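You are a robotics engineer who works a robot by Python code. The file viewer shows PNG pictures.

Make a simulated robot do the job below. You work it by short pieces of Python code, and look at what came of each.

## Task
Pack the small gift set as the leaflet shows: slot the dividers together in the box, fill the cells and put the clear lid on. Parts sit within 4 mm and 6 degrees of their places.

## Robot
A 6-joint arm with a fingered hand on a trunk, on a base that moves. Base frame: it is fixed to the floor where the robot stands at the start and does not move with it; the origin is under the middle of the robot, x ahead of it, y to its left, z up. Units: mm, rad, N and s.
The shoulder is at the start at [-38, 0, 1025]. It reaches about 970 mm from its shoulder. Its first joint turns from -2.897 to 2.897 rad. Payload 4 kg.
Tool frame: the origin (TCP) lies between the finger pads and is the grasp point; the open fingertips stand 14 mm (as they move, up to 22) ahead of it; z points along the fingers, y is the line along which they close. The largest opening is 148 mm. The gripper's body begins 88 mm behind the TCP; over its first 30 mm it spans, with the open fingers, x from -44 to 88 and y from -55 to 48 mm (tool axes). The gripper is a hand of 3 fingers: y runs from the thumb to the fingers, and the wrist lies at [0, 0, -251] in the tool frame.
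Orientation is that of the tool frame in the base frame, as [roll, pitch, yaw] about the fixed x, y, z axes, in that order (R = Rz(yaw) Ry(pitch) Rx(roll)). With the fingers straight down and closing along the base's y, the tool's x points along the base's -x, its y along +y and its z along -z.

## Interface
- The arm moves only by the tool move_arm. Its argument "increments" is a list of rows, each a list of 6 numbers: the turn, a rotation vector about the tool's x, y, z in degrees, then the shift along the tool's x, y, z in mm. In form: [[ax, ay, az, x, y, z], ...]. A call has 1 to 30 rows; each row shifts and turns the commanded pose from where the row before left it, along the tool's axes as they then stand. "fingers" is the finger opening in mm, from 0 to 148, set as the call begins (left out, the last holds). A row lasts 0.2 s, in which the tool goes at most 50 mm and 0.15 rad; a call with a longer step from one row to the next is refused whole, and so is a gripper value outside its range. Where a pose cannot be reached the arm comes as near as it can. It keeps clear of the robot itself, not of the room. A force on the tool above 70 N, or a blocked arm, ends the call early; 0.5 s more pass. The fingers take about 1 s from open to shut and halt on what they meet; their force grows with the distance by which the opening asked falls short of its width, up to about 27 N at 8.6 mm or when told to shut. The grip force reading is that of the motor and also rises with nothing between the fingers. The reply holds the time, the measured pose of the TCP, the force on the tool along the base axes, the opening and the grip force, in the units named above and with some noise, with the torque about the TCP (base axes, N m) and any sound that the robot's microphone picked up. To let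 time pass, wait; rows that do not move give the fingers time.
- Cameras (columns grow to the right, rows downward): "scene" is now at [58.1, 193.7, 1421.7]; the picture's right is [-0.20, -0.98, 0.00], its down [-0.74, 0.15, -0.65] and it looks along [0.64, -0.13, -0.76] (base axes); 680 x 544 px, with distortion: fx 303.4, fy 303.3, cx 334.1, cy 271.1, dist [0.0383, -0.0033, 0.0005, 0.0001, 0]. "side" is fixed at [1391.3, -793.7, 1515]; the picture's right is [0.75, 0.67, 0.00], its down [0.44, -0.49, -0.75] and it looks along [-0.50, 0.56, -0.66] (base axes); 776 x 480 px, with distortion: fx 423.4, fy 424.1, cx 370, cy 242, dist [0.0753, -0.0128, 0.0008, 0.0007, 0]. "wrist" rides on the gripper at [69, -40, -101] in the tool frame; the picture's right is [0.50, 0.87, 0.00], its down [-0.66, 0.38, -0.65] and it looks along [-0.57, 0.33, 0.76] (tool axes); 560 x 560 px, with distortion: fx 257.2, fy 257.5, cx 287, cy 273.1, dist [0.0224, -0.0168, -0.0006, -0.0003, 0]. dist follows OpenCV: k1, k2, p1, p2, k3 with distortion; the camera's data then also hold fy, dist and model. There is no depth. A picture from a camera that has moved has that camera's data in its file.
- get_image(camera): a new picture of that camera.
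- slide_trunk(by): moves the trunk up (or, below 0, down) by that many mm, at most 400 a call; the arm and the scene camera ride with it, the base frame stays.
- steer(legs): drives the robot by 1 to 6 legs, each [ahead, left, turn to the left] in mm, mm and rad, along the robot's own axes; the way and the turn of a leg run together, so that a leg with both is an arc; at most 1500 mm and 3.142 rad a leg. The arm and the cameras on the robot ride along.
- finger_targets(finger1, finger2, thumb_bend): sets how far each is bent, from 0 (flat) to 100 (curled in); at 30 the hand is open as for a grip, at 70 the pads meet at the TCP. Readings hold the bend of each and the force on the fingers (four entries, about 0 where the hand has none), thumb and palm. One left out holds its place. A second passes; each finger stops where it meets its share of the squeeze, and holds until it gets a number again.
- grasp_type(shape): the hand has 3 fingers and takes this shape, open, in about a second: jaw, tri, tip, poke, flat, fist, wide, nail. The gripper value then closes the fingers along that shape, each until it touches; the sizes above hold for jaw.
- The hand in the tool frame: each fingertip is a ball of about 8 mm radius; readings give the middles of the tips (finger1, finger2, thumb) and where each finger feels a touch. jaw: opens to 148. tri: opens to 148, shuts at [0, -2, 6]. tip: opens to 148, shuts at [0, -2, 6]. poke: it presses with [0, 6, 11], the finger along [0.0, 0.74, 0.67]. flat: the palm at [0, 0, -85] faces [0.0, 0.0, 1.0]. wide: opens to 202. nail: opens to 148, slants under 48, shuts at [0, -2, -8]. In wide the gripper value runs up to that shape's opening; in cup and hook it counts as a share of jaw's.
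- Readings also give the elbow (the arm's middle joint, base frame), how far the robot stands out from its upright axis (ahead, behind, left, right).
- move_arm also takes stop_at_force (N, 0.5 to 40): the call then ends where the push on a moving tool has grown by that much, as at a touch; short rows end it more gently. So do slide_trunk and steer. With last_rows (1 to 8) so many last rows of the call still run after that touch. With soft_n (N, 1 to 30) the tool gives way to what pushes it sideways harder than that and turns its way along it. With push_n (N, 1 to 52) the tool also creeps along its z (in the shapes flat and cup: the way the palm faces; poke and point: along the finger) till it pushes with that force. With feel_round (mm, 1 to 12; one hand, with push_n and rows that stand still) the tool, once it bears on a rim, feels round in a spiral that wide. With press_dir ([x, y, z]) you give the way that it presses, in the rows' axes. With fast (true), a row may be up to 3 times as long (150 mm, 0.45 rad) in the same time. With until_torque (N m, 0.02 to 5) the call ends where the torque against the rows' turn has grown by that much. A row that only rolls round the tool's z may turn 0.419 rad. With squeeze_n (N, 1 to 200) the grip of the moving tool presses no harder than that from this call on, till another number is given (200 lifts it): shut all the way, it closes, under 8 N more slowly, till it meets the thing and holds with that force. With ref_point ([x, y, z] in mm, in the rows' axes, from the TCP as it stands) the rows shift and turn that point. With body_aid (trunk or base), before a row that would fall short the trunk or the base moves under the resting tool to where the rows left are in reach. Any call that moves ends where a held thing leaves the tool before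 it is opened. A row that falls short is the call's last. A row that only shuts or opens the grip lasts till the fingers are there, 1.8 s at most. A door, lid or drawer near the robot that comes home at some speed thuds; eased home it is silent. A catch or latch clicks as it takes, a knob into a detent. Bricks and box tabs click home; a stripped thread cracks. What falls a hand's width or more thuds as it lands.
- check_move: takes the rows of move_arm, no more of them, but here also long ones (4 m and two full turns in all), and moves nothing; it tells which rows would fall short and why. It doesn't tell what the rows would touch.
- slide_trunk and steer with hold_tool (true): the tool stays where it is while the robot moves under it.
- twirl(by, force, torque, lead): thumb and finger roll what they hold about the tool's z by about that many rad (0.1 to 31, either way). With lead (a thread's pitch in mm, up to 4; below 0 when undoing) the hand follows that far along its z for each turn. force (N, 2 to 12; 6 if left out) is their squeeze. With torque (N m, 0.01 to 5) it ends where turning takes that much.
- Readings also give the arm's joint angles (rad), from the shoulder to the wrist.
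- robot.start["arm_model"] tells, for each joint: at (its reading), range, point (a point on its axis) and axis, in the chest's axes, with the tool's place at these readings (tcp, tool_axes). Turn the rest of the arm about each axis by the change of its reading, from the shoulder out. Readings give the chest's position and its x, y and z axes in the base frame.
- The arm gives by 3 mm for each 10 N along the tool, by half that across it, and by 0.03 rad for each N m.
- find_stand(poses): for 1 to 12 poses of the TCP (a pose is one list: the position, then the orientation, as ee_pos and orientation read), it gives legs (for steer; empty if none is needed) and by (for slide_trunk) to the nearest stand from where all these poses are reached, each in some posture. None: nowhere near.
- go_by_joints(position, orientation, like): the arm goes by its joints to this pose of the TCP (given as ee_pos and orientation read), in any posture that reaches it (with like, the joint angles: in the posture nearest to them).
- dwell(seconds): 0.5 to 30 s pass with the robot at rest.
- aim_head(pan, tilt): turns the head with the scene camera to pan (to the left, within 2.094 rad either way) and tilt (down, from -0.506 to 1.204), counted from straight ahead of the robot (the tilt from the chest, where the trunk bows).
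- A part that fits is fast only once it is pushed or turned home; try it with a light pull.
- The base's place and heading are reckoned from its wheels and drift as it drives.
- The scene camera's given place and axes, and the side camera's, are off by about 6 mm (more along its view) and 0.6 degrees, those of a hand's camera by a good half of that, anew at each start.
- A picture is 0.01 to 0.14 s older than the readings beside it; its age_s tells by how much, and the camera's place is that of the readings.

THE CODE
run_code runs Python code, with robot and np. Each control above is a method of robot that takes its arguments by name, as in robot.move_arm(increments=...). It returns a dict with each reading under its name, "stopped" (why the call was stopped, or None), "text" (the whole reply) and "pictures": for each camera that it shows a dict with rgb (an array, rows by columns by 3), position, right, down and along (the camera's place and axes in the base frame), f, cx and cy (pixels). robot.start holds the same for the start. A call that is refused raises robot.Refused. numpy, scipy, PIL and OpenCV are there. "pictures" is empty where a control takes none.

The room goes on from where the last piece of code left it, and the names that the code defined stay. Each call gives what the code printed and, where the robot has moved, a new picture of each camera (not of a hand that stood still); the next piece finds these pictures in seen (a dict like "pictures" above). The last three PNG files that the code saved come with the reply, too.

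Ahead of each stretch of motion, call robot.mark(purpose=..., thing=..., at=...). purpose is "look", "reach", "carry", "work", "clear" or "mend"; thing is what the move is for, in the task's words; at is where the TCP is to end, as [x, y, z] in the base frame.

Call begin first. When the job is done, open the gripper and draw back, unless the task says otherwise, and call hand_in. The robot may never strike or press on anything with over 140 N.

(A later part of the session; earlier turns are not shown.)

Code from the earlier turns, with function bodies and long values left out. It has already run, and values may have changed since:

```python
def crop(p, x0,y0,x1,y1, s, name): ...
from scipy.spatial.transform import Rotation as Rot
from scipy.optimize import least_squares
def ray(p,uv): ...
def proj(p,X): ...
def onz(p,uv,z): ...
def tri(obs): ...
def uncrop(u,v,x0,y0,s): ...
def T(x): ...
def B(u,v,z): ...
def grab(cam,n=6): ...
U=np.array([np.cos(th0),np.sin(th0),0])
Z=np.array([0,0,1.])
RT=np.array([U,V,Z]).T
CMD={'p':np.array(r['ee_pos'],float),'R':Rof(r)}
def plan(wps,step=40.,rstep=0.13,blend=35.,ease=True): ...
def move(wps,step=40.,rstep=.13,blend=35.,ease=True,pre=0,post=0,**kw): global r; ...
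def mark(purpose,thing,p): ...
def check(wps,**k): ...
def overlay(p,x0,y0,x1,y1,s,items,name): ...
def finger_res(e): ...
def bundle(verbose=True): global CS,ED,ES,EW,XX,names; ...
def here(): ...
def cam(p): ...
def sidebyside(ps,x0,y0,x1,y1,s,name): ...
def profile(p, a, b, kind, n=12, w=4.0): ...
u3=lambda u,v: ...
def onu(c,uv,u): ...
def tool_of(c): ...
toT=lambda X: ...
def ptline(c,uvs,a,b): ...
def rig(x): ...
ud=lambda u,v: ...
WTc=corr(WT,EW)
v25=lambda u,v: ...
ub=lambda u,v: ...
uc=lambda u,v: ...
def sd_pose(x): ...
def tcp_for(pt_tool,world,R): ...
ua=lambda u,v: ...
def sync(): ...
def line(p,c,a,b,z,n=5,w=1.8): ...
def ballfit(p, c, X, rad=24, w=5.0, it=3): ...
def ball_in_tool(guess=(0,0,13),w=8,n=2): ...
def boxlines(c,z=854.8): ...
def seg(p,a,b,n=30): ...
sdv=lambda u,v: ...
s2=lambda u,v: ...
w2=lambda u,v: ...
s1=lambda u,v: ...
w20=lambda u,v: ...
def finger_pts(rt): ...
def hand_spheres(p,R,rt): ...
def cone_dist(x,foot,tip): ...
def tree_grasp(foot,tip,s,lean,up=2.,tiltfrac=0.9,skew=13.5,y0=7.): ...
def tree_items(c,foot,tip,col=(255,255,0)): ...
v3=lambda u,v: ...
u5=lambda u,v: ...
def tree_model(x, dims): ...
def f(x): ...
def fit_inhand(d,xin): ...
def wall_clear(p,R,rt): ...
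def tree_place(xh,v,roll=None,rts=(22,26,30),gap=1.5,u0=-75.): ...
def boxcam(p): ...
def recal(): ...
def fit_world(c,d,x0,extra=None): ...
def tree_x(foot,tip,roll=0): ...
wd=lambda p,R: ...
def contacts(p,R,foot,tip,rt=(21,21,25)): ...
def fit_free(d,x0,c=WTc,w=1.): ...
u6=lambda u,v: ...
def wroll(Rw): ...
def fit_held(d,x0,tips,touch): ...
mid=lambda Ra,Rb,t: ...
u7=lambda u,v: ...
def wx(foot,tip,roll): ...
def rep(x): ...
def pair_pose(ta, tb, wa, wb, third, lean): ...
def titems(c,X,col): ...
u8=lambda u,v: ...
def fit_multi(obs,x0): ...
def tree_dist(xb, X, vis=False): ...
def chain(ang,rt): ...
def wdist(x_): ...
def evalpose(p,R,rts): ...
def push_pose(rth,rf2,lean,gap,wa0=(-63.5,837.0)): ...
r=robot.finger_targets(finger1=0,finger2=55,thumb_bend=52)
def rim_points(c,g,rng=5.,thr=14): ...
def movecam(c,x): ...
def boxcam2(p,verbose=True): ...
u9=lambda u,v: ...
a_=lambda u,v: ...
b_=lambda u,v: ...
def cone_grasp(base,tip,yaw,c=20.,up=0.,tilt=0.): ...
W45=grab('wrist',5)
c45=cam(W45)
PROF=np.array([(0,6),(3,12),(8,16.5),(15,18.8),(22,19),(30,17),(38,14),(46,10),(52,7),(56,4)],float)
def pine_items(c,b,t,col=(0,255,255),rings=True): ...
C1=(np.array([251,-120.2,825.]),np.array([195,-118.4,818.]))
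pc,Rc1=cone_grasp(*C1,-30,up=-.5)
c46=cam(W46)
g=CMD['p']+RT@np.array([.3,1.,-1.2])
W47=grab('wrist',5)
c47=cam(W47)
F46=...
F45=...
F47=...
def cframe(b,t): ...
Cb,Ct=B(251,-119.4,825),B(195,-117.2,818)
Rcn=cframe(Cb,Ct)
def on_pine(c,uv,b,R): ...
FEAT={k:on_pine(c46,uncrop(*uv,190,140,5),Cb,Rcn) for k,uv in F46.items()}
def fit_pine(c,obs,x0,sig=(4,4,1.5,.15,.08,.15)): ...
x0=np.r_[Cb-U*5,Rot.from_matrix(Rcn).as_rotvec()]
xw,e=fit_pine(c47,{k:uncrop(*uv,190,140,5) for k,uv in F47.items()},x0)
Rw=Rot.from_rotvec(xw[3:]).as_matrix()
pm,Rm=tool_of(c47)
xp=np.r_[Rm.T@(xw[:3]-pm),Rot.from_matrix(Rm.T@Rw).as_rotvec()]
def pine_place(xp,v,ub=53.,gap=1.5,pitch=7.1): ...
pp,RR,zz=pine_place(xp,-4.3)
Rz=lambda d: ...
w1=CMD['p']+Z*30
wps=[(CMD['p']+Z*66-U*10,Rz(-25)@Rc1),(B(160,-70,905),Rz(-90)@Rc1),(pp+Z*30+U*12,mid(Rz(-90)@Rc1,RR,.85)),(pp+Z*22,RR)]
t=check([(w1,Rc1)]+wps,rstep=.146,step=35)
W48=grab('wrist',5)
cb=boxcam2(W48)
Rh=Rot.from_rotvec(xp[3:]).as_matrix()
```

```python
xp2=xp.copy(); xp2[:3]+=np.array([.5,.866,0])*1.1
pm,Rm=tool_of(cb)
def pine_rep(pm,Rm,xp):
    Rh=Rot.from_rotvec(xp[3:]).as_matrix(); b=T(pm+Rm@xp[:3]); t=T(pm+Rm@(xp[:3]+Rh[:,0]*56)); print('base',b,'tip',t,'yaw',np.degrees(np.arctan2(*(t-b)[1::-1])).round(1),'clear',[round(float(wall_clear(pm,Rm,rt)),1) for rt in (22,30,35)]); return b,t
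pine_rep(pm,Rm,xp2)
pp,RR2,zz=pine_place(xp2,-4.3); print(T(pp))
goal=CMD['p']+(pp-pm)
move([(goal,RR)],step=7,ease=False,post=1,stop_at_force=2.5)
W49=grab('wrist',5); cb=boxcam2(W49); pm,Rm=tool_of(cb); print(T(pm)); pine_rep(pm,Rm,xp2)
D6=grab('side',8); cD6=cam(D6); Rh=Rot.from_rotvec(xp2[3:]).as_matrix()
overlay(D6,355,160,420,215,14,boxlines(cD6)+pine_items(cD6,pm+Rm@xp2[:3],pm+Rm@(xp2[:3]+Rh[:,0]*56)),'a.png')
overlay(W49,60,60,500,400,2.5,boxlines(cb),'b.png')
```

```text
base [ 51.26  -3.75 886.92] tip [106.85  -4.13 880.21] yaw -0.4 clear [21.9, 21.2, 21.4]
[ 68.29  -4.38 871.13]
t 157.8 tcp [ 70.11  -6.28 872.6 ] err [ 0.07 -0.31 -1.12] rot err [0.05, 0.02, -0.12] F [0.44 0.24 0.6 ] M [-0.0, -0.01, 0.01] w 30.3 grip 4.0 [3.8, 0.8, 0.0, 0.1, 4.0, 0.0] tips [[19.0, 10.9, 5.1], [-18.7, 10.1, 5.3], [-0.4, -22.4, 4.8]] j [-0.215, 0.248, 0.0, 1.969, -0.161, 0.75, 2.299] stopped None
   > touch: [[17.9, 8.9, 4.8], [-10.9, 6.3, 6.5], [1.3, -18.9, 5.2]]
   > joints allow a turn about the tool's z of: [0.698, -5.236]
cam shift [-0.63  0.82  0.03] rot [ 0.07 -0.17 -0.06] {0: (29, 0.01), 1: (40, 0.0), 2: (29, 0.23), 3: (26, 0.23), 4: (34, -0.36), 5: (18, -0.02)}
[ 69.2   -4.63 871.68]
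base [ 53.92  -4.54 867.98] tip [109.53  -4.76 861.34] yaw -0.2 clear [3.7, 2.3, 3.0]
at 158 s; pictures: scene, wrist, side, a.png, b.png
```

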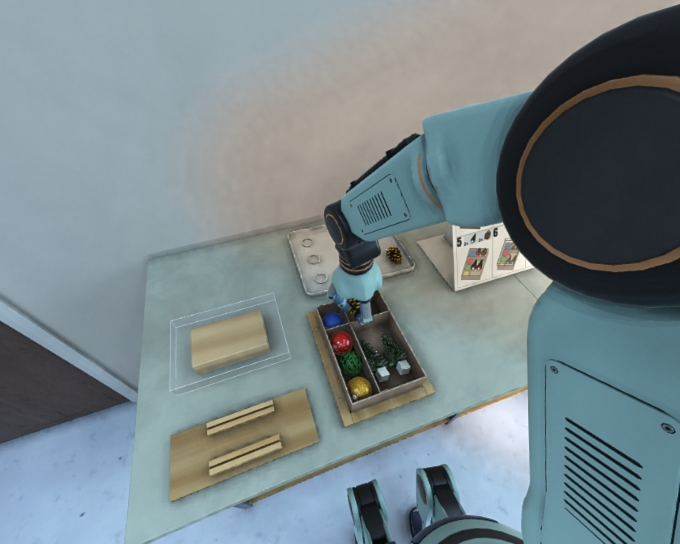

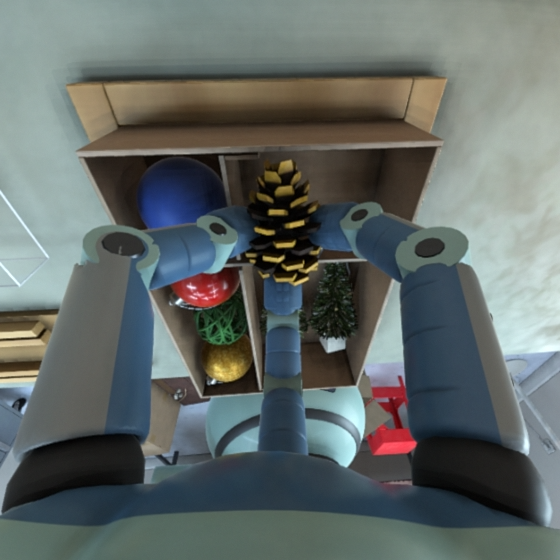

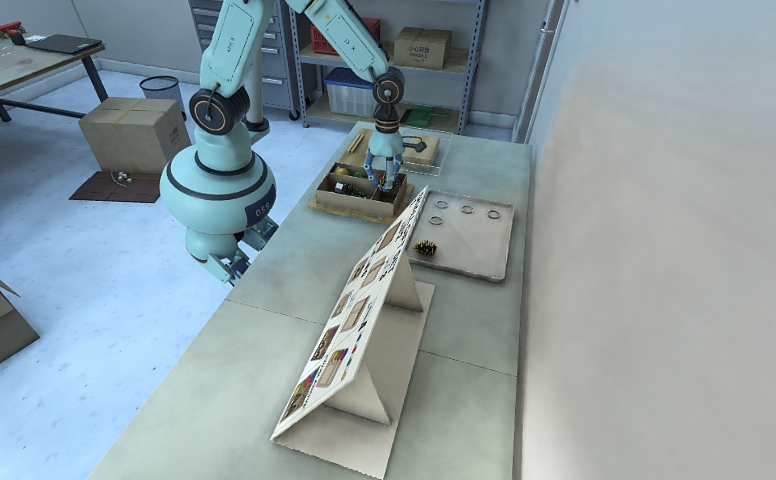

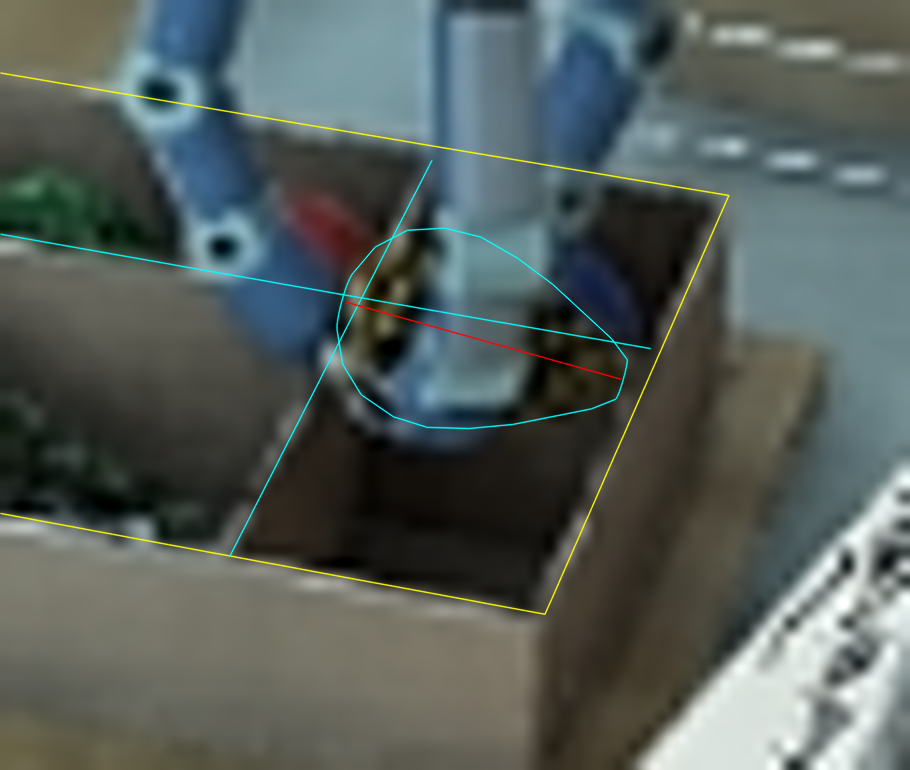

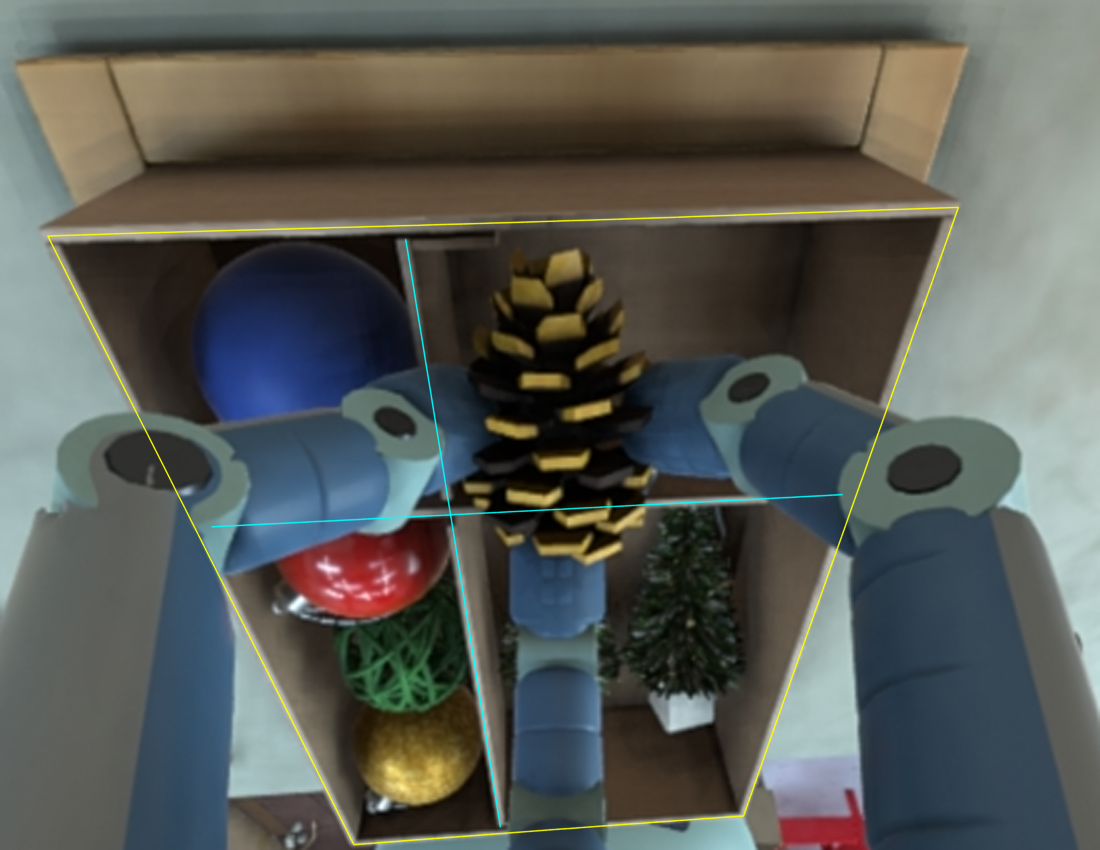

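```python
mark('clear','first pine cone',CMD['p'])
move([],pre=3,fingers=58,squeeze_n=200)
W50=grab('wrist',5); cb=boxcam2(W50)
Rtg=cframe(B(53.7,-4.3,823.5),B(109.3,-4.5,816.5))
overlay(W50,200,110,380,290,5.5,pine_items(cb,B(53.7,-4.3,823.5),B(109.3,-4.5,816.5))+boxlines(cb)+[('pt',proj(cb,[B(53.7,-4.3,823.5)+Rtg@FEAT[k] for k in FEAT]),(255,0,0))],'a.png')
```

```text
t 159.4 tcp [ 70.11  -6.28 872.7 ] err [ 0.07 -0.31 -1.02] rot err [0.05, 0.02, -0.12] F [-0.67 -0.02  0.1 ] M [-0.04, 0.02, 0.0] w 58.2 grip 0.1 [0.1, 0.0, 0.0, 0.1, 0.1, 0.1] tips [[32.1, 19.5, 5.0], [-32.3, 19.3, 5.5], [0.2, -36.4, 5.9]] j [-0.215, 0.246, 0.0, 1.969, -0.161, 0.75, 2.299] stopped None
   > mean force: [0.04, -0.09, -0.15]
   > joints allow a turn about the tool's z of: [0.698, -5.236]
cam shift [-0.97  0.9   0.26] rot [ 0.09 -0.26  0.01] {0: (30, 0.02), 1: (40, 0.11), 2: (30, 0.26), 3: (29, 0.14), 4: (39, -0.35), 5: (40, 0.22)}
at 159 s; pictures: scene, wrist, side, a.png
```

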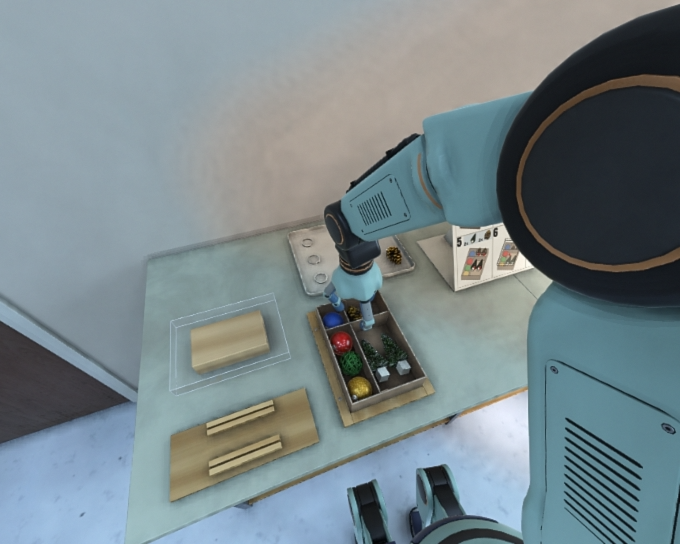

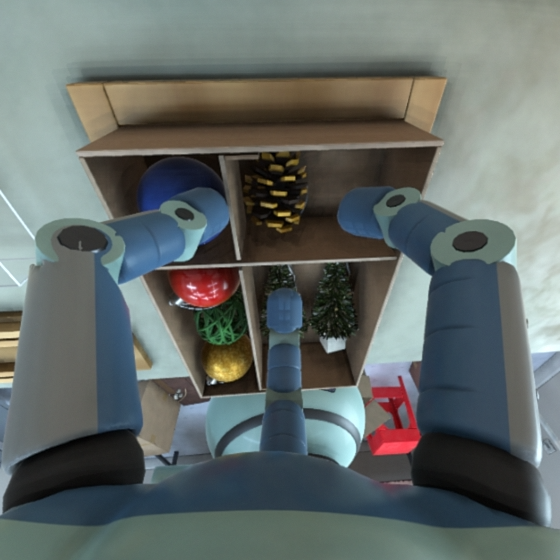

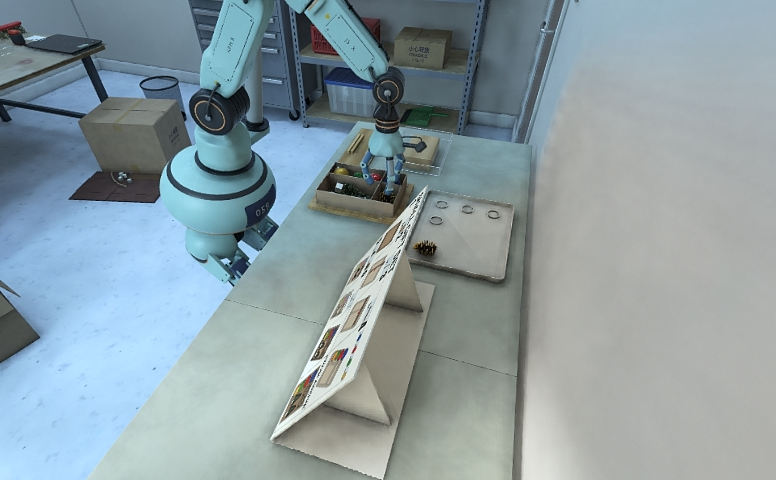

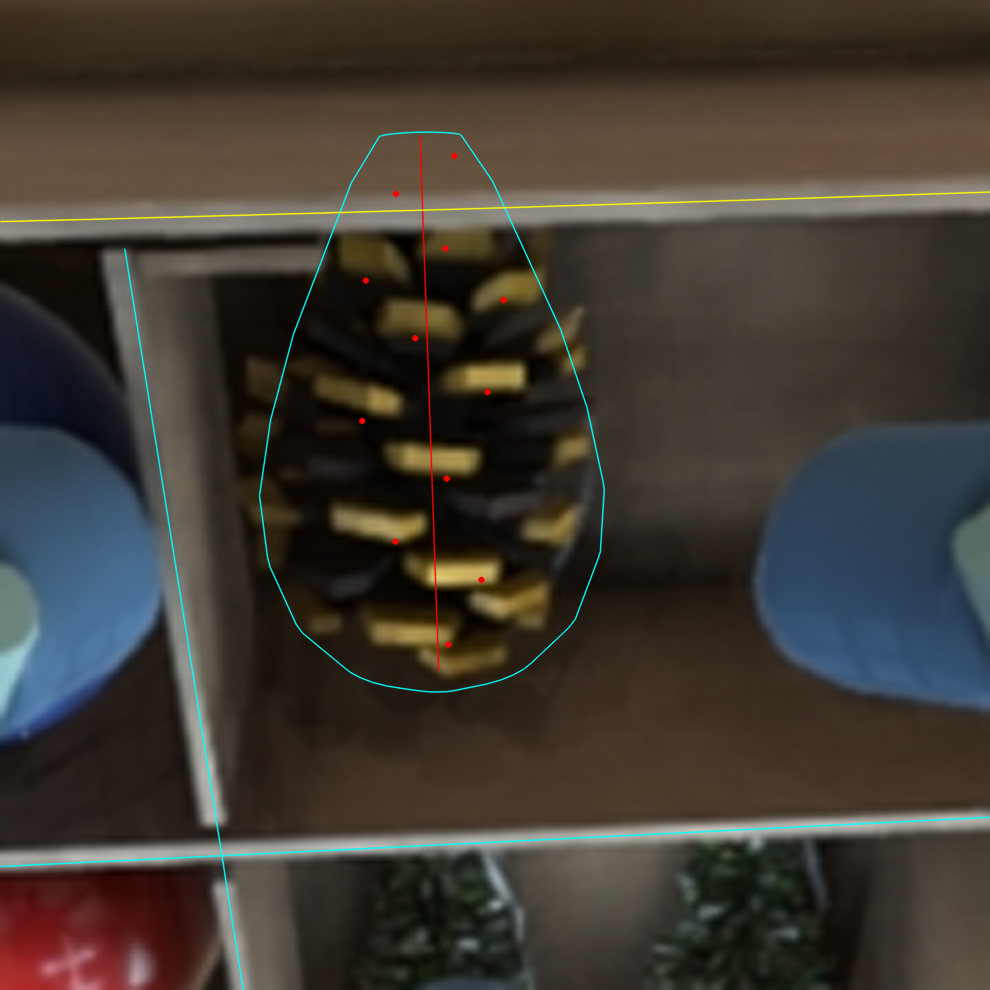

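```python
F50=dict(D=(373,256),E=(506,289),F=(420,318),G=(486,377),H=(359,396),I=(434,459),J=(379,523),K=(454,572),L=(413,630))
x0=np.r_[B(53.7,-4.3,823.5),Rot.from_matrix(Rtg).as_rotvec()]
for sig in ((4,4,1.,.15,.06,.2),(4,4,.5,.03,.03,.2),(4,4,3,.3,.2,.3)):
    xw,e=fit_pine(cb,{k:uncrop(*uv,200,110,5.5) for k,uv in F50.items()},x0,sig); Rw=Rot.from_rotvec(xw[3:]).as_matrix()
    print(e,T(xw[:3]),T(xw[:3]+Rw[:,0]*28),T(xw[:3]+Rw[:,0]*56),np.degrees(Rot.from_matrix(Rtg.T@Rw).as_rotvec()))
xw,e=fit_pine(cb,{k:uncrop(*uv,200,110,5.5) for k,uv in F50.items()},x0,(4,4,1.,.15,.06,.2)); Rw=Rot.from_rotvec(xw[3:]).as_matrix()
overlay(W50,200,110,380,290,5.5,pine_items(cb,xw[:3],xw[:3]+Rw[:,0]*56)+boxlines(cb)+[('pt',proj(cb,[xw[:3]+Rw@FEAT[k] for k in FEAT]),(255,0,0))],'a.png')
S6=grab('scene',8); crop(S6,320,285,400,345,12,'b.png')
```

```text
0.8447422235232329 [ 55.88   1.84 823.41] [ 83.38  -2.2  819.97] [110.87  -6.23 816.53] [ 4.09 -0.33 -8.07]
0.8809736462449379 [ 55.63   0.63 823.35] [ 83.17  -2.99 819.83] [110.71  -6.62 816.32] [ 1.09  0.03 -7.24]
0.8309476228372039 [ 55.99   2.07 823.58] [ 83.48  -2.05 820.15] [110.96  -6.16 816.73] [ 4.65 -0.41 -8.23]
at 159 s; pictures: a.png, b.png
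```

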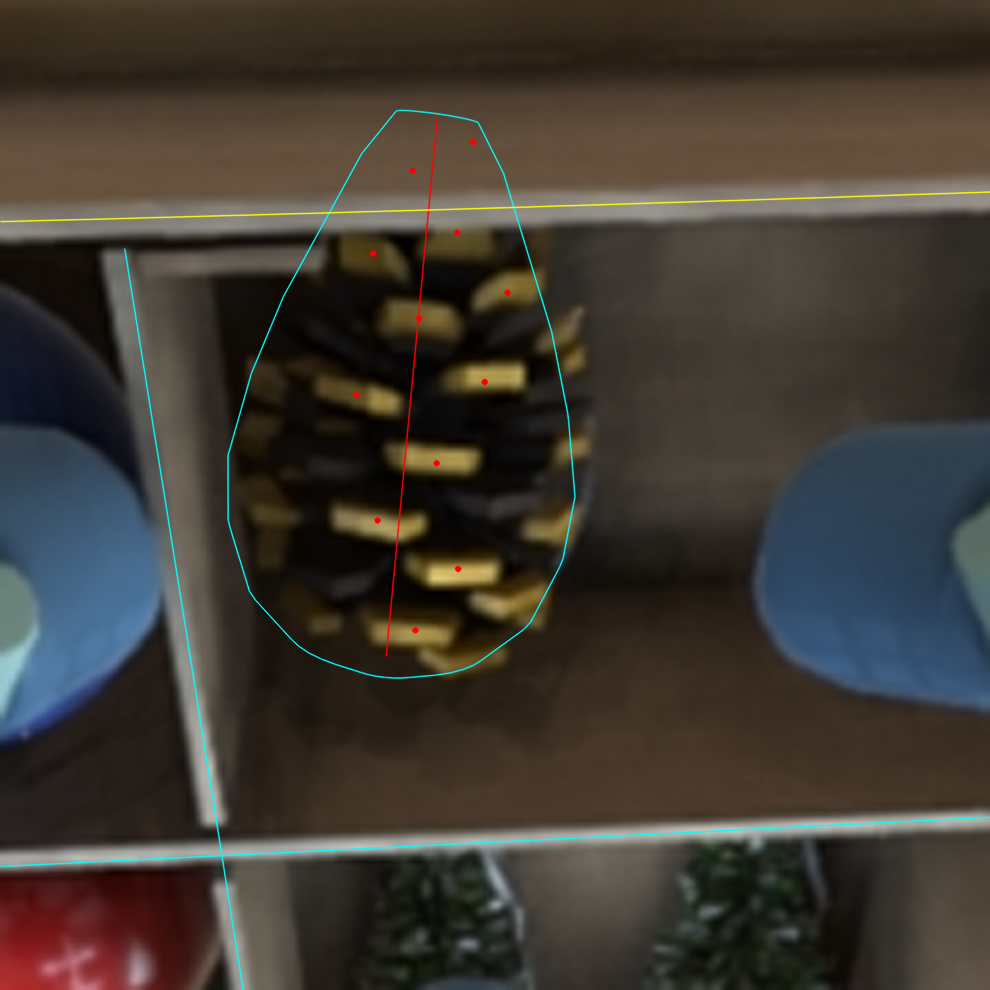

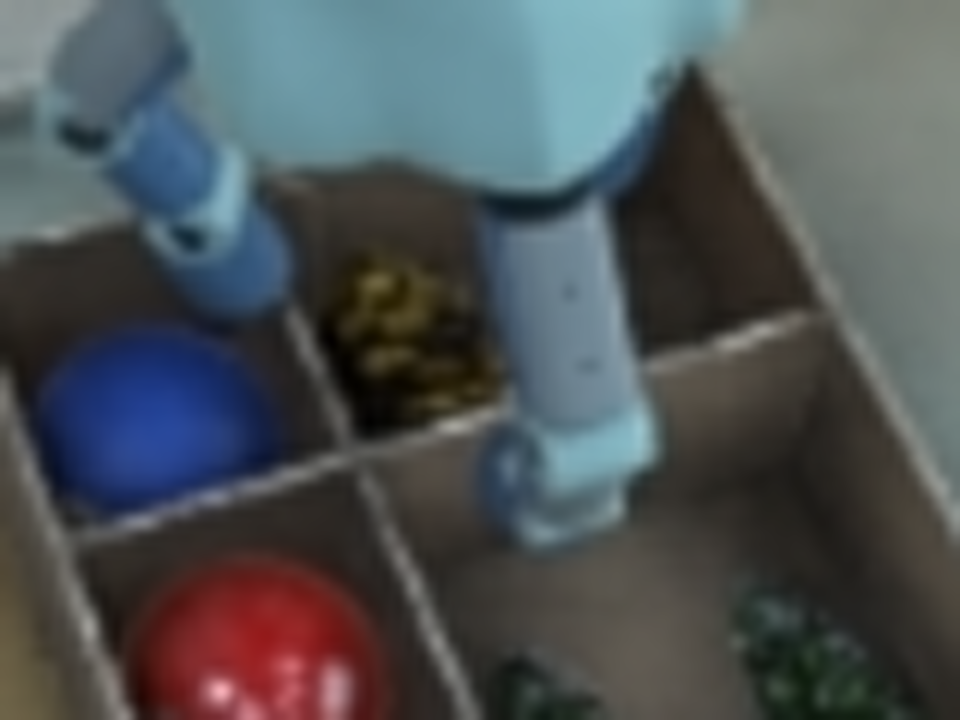

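```python
xw1,e=fit_pine(cb,{k:uncrop(*uv,200,110,5.5) for k,uv in F50.items()},x0,(4,4,.5,.03,.03,.2))
C2=(np.array([248.8,-180.4,825.]),np.array([192.9,-178.3,818.]))
overlay(W45,130,110,250,250,6,pine_items(c45,B(*C2[0]),B(*C2[1])),'b.png')
pc,Rc2=cone_grasp(*C2,-150,c=15.5,up=-.8); print(T(pc),[T(pc+Rc2@chain(a,37)[0][0]) for a in (30,150,-90)])
hov=pc+Z*48
wps=[(CMD['p']+Z*28+U*6,mid(RR,Rc2,.1)),(B(215,-160,902),Rc2),(hov,Rc2)]
t=check(wps); print(t)
if t.startswith('every'):
    mark('reach','second pine cone',pc)
    move(wps,step=34,blend=25,post=1)
W51=grab('wrist',5); c51=cam(W51); print(T(tool_of(c51)[0]),here())
Cb,Ct=B(*C2[0]),B(*C2[1]); Rcn=cframe(Cb,Ct)
overlay(W51,200,110,380,290,5.5,pine_items(c51,Cb,Ct)+[('pt',proj(c51,[Cb+Rcn@FEAT[k] for k in FEAT]),(255,0,0))],'a.png')
```

```text
[ 233.43 -179.82  828.08] [array([ 270.4 , -181.21,  822.28]), array([ 213.74, -211.15,  822.28]), array([ 216.15, -147.11,  822.28])]
every row is in reach
fingertips at the last pose, as now bent (base frame): [[1033.0, -112.0, 869.0], [994.0, -162.0, 869.0], [969.0, -103.0, 869.0]]
t 162.1 tcp [ 232.69 -177.94  875.  ] err [-0.74  1.89 -1.08] rot err [0.11, -0.01, -0.05] F [ 0.17  0.36 -0.5 ] M [-0.01, -0.04, -0.02] w 58.2 grip 0.1 [0.1, 0.1, 0.1, 0.0, 0.1, 0.0] tips [[32.1, 19.5, 5.0], [-32.3, 19.3, 5.5], [0.2, -36.4, 5.9]] j [0.126, 0.675, 0.0, 1.162, 0.03, 1.117, 0.813] stopped None
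   > joints allow a turn about the tool's z of: [2.094, -3.84]
[ 232.13 -178.01  873.98] [ 233.43 -179.82  876.08]
at 162 s; pictures: scene, wrist, side, b.png, a.png
```

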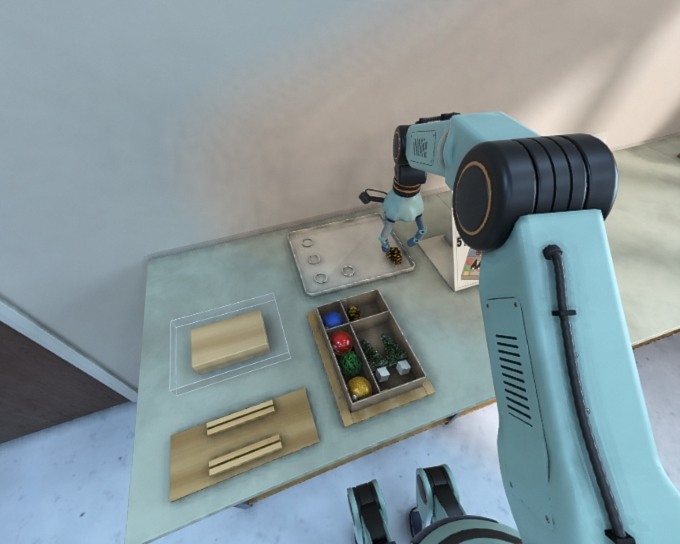

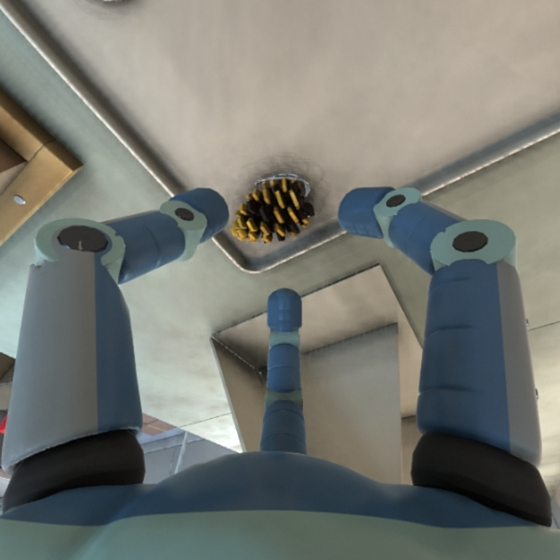

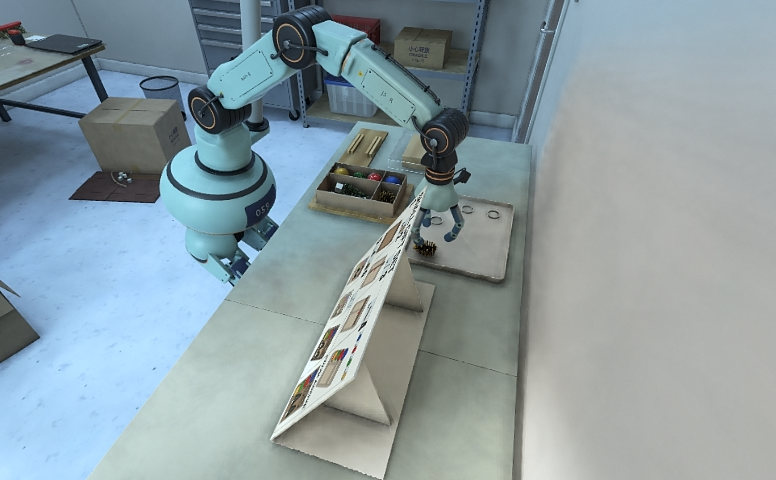

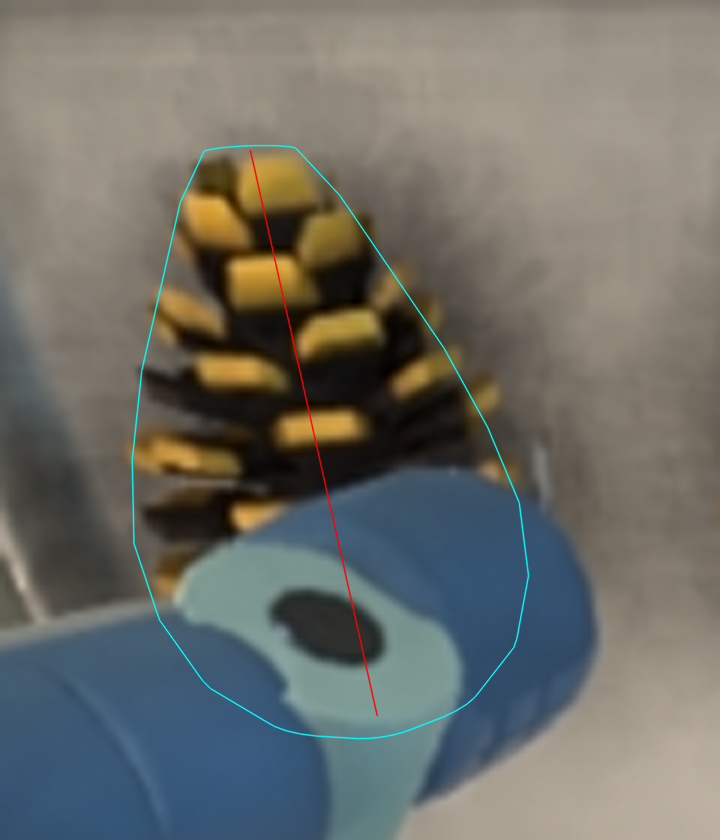

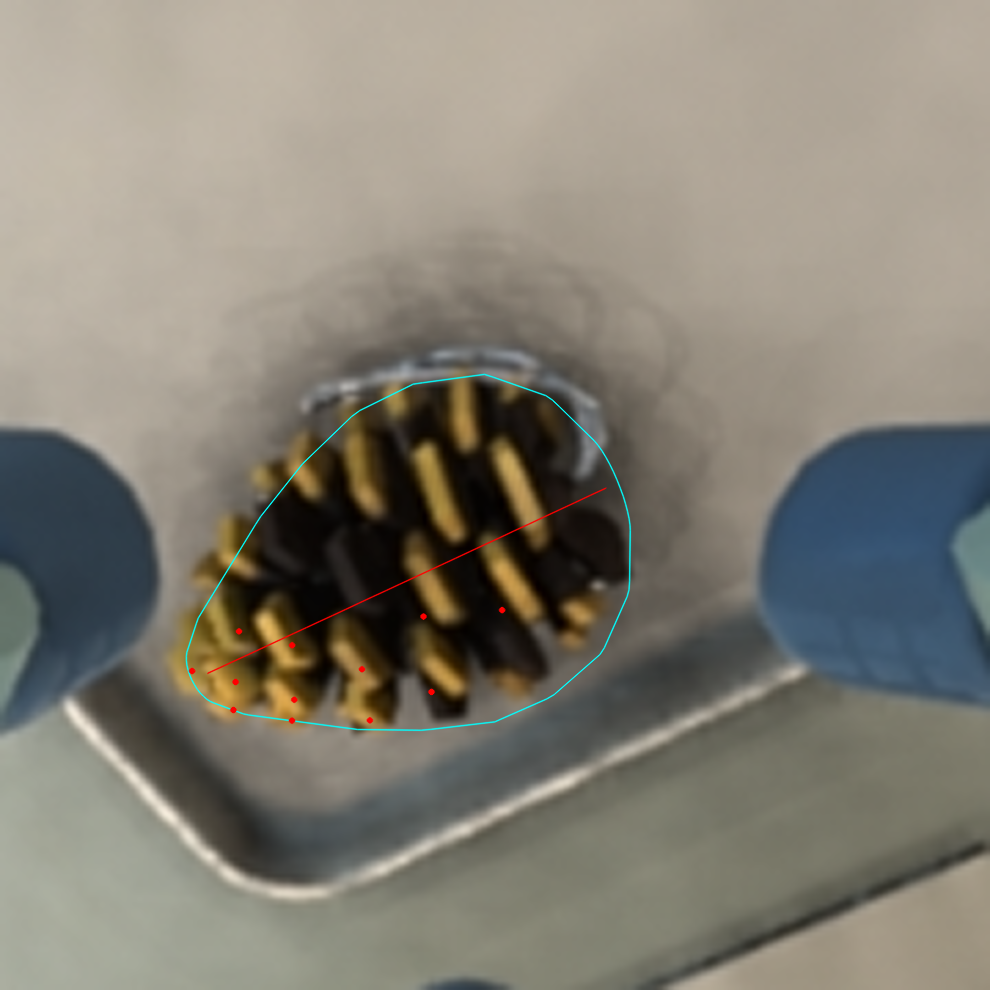

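```python
ua_=lambda u,v:uncrop(u,v,200,110,5.5)
for uv in [(400,858),(560,782),(760,685),(300,892),(100,740)]: print(T(onz(c51,ua_(*uv),816)))
X_,e=tri([(c51,ua_(280,890)),(c45,np.array([98.,99])),(c46,np.array([39.5,125.]))]); print('corner',T(X_),e)
F45b=dict(A=(278,184),B=(217,222),C=(270,282),D=(187,312),E=(341,331),F=(243,371),G=(321,426),H=(187,457))
x0=np.r_[Cb,Rot.from_matrix(Rcn).as_rotvec()]
xw,e=fit_pine(c45,{k:uncrop(*uv,130,110,6) for k,uv in F45b.items()},x0,(4,4,.5,.03,.03,.2)); Rw=Rot.from_rotvec(xw[3:]).as_matrix()
print(e,T(xw[:3]),T(xw[:3]+Rw[:,0]*56),np.degrees(Rot.from_matrix(Rcn.T@Rw).as_rotvec()))
x1=np.r_[B(251,-119.4,825),Rot.from_matrix(cframe(B(251,-119.4,825),B(195,-117.2,818))).as_rotvec()]
xv,e=fit_pine(c45,{k:uncrop(*uv,190,110,5) for k,uv in F45.items()},x1,(4,4,.5,.03,.03,.2)); Rv=Rot.from_rotvec(xv[3:]).as_matrix(); print('cone1 same view',e,T(xv[:3]),T(xv[:3]+Rv[:,0]*56))
```

```text
[ 195.91 -217.34  816.  ]
[ 221.77 -217.93  816.  ]
[ 251.2  -218.33  816.  ]
[ 180.08 -214.88  816.  ]
[ 173.64 -179.64  816.  ]
corner [ 175.63 -214.67  811.12] [1.2, 0.7, 1.1]
0.8270692227932109 [ 249.87 -179.66  825.71] [ 194.56 -178.24  817.11] [1.85 1.72 0.65]
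cone1 same view 0.5748027274202812 [ 251.24 -120.61  825.44] [ 195.78 -118.36  818.01]
at 162 s; pictures: none, as the robot has not moved
```

```python
C2=(np.array([248,-178.9,825.]),np.array([192,-177.1,818.]))
pc,Rc2=cone_grasp(*C2,-150,c=15.5,up=-.8)
pm,Rm=tool_of(c51); goal=CMD['p']+(pc-pm)
move([(goal+Z*12,Rc2)],step=20,ease=False,fingers=53)
move([(goal,Rc2)],step=6,ease=False,post=1,stop_at_force=3)
W52=grab('wrist',5); c52=cam(W52); print(T(tool_of(c52)[0]),T(pc))
Cb,Ct=B(*C2[0]),B(*C2[1]); Rcn=cframe(Cb,Ct)
overlay(W52,190,160,370,340,5.5,pine_items(c52,Cb,Ct)+[('pt',proj(c52,[Cb+Rcn@FEAT[k] for k in FEAT]),(255,0,0))],'a.png')
```

```text
t 163.0 tcp [ 234.36 -179.81  840.3 ] err [ 0.44  0.42 -1.87] rot err [0.11, -0.01, -0.36] F [-0.11  0.71  0.5 ] M [-0.03, 0.03, -0.01] w 51.9 grip 0.1 [0.0, 0.0, 0.0, 0.0, 0.0, 0.0] tips [[28.5, 16.5, 4.4], [-29.2, 16.8, 5.0], [-0.2, -32.6, 6.6]] j [0.124, 0.717, 0.0, 1.185, 0.03, 1.054, 0.813] stopped None
   > joints allow a turn about the tool's z of: [2.094, -3.665]
t 163.8 tcp [ 232.78 -179.41  829.2 ] err [-1.14  0.81 -0.97] rot err [0.11, -0.01, -0.36] F [-0.36 -0.06 -0.2 ] M [0.0, 0.0, 0.01] w 52.9 grip 0.0 [0.1, 0.0, 0.1, 0.0, 0.0, 0.0] tips [[29.8, 17.5, 6.5], [-29.7, 16.4, 5.6], [-0.5, -33.9, 5.8]] j [0.124, 0.731, 0.0, 1.19, 0.03, 1.031, 0.813] stopped None
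   > joints allow a turn about the tool's z of: [2.094, -3.665]
[ 233.2  -180.1   828.94] [ 232.63 -178.41  828.08]
at 164 s; pictures: scene, wrist, side, a.png
```

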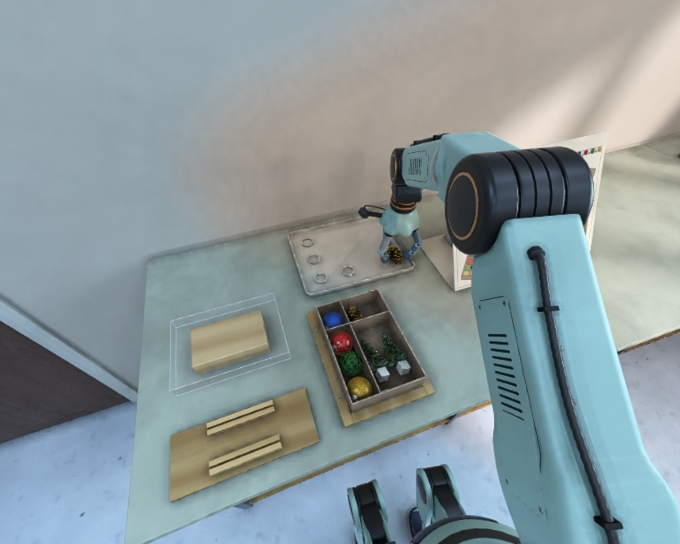

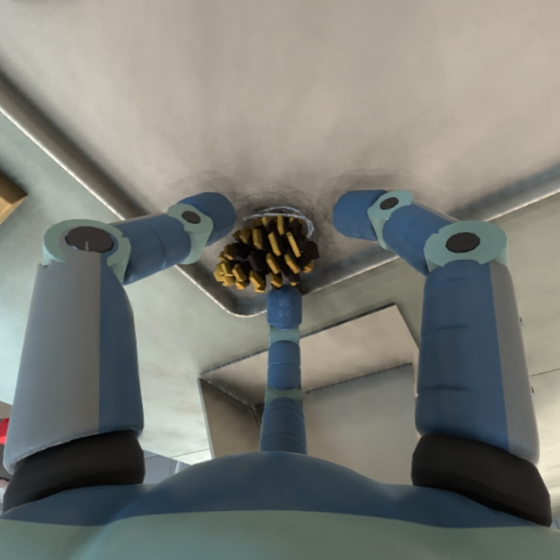

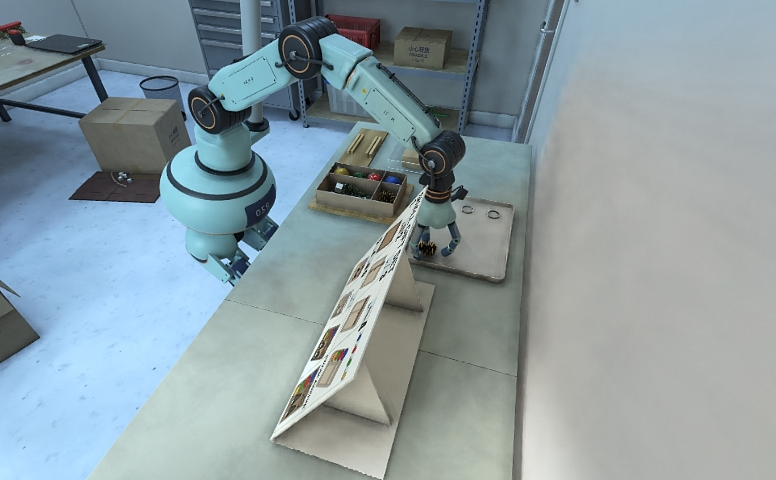

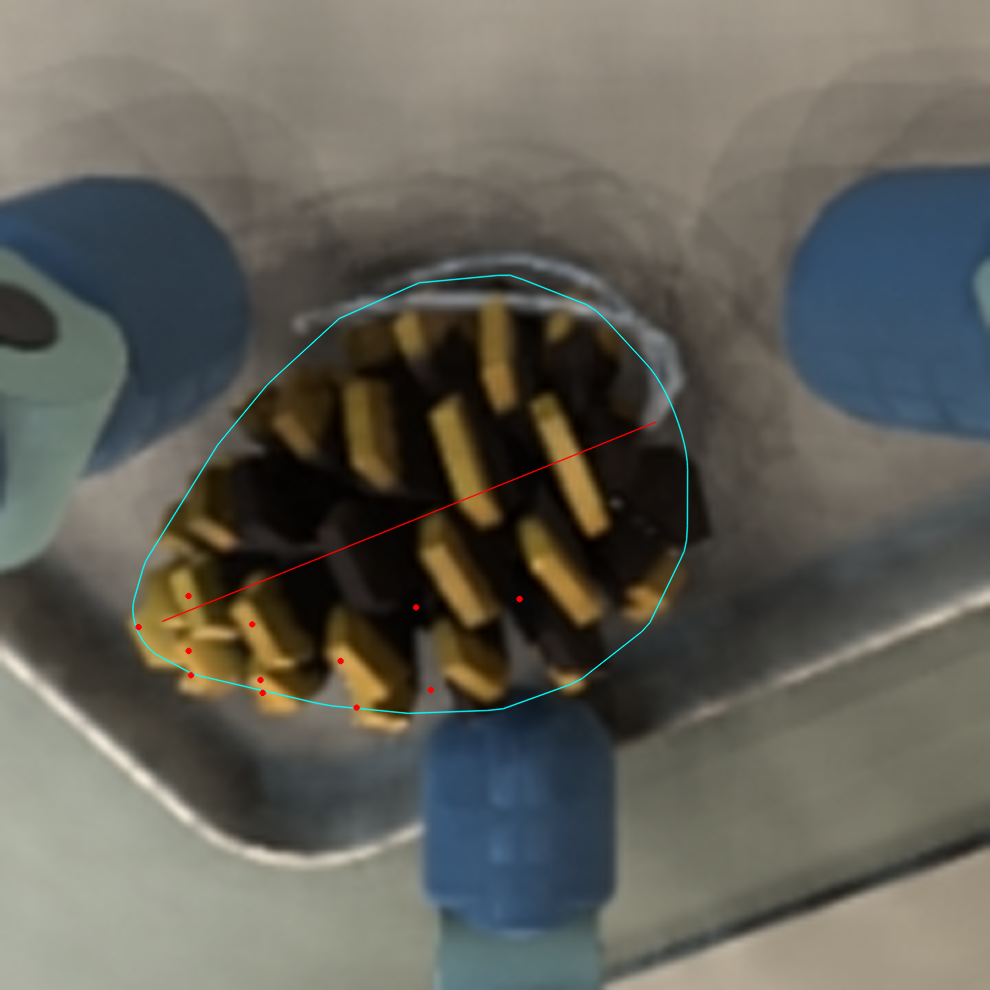

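```python
g=CMD['p']+RT@np.array([0,.3,-1.2])
move([(g,Rc2)],step=1,ease=False,post=4,fingers=14,squeeze_n=6)
W53=grab('wrist',5); c53=cam(W53); print(T(tool_of(c53)[0]))
crop(W52,190,160,370,340,5.5,'a.png'); crop(W53,190,160,370,340,5.5,'b.png')
```

```text
t 165.9 tcp [ 234.49 -180.97  827.7 ] err [ 0.56 -1.04 -1.27] rot err [0.11, -0.01, -0.36] F [0.47 0.55 0.1 ] M [0.0, 0.03, 0.02] w 34.5 grip 5.0 [1.0, 4.9, 0.1, 0.1, 4.6, 0.1] tips [[19.1, 11.1, 5.2], [-22.6, 13.0, 5.9], [-0.1, -24.2, 6.5]] j [0.124, 0.733, 0.0, 1.192, 0.03, 1.03, 0.813] stopped None
   > mean force: [0.12, -0.37, -0.12]
   > touch: [[13.4, 6.8, 4.9], [-19.6, 7.8, 6.2], [-2.9, -19.3, 5.9]]
   > joints allow a turn about the tool's z of: [2.094, -3.665]
[ 233.78 -178.84  828.64]
at 166 s; pictures: scene, wrist, side, a.png, b.png
```

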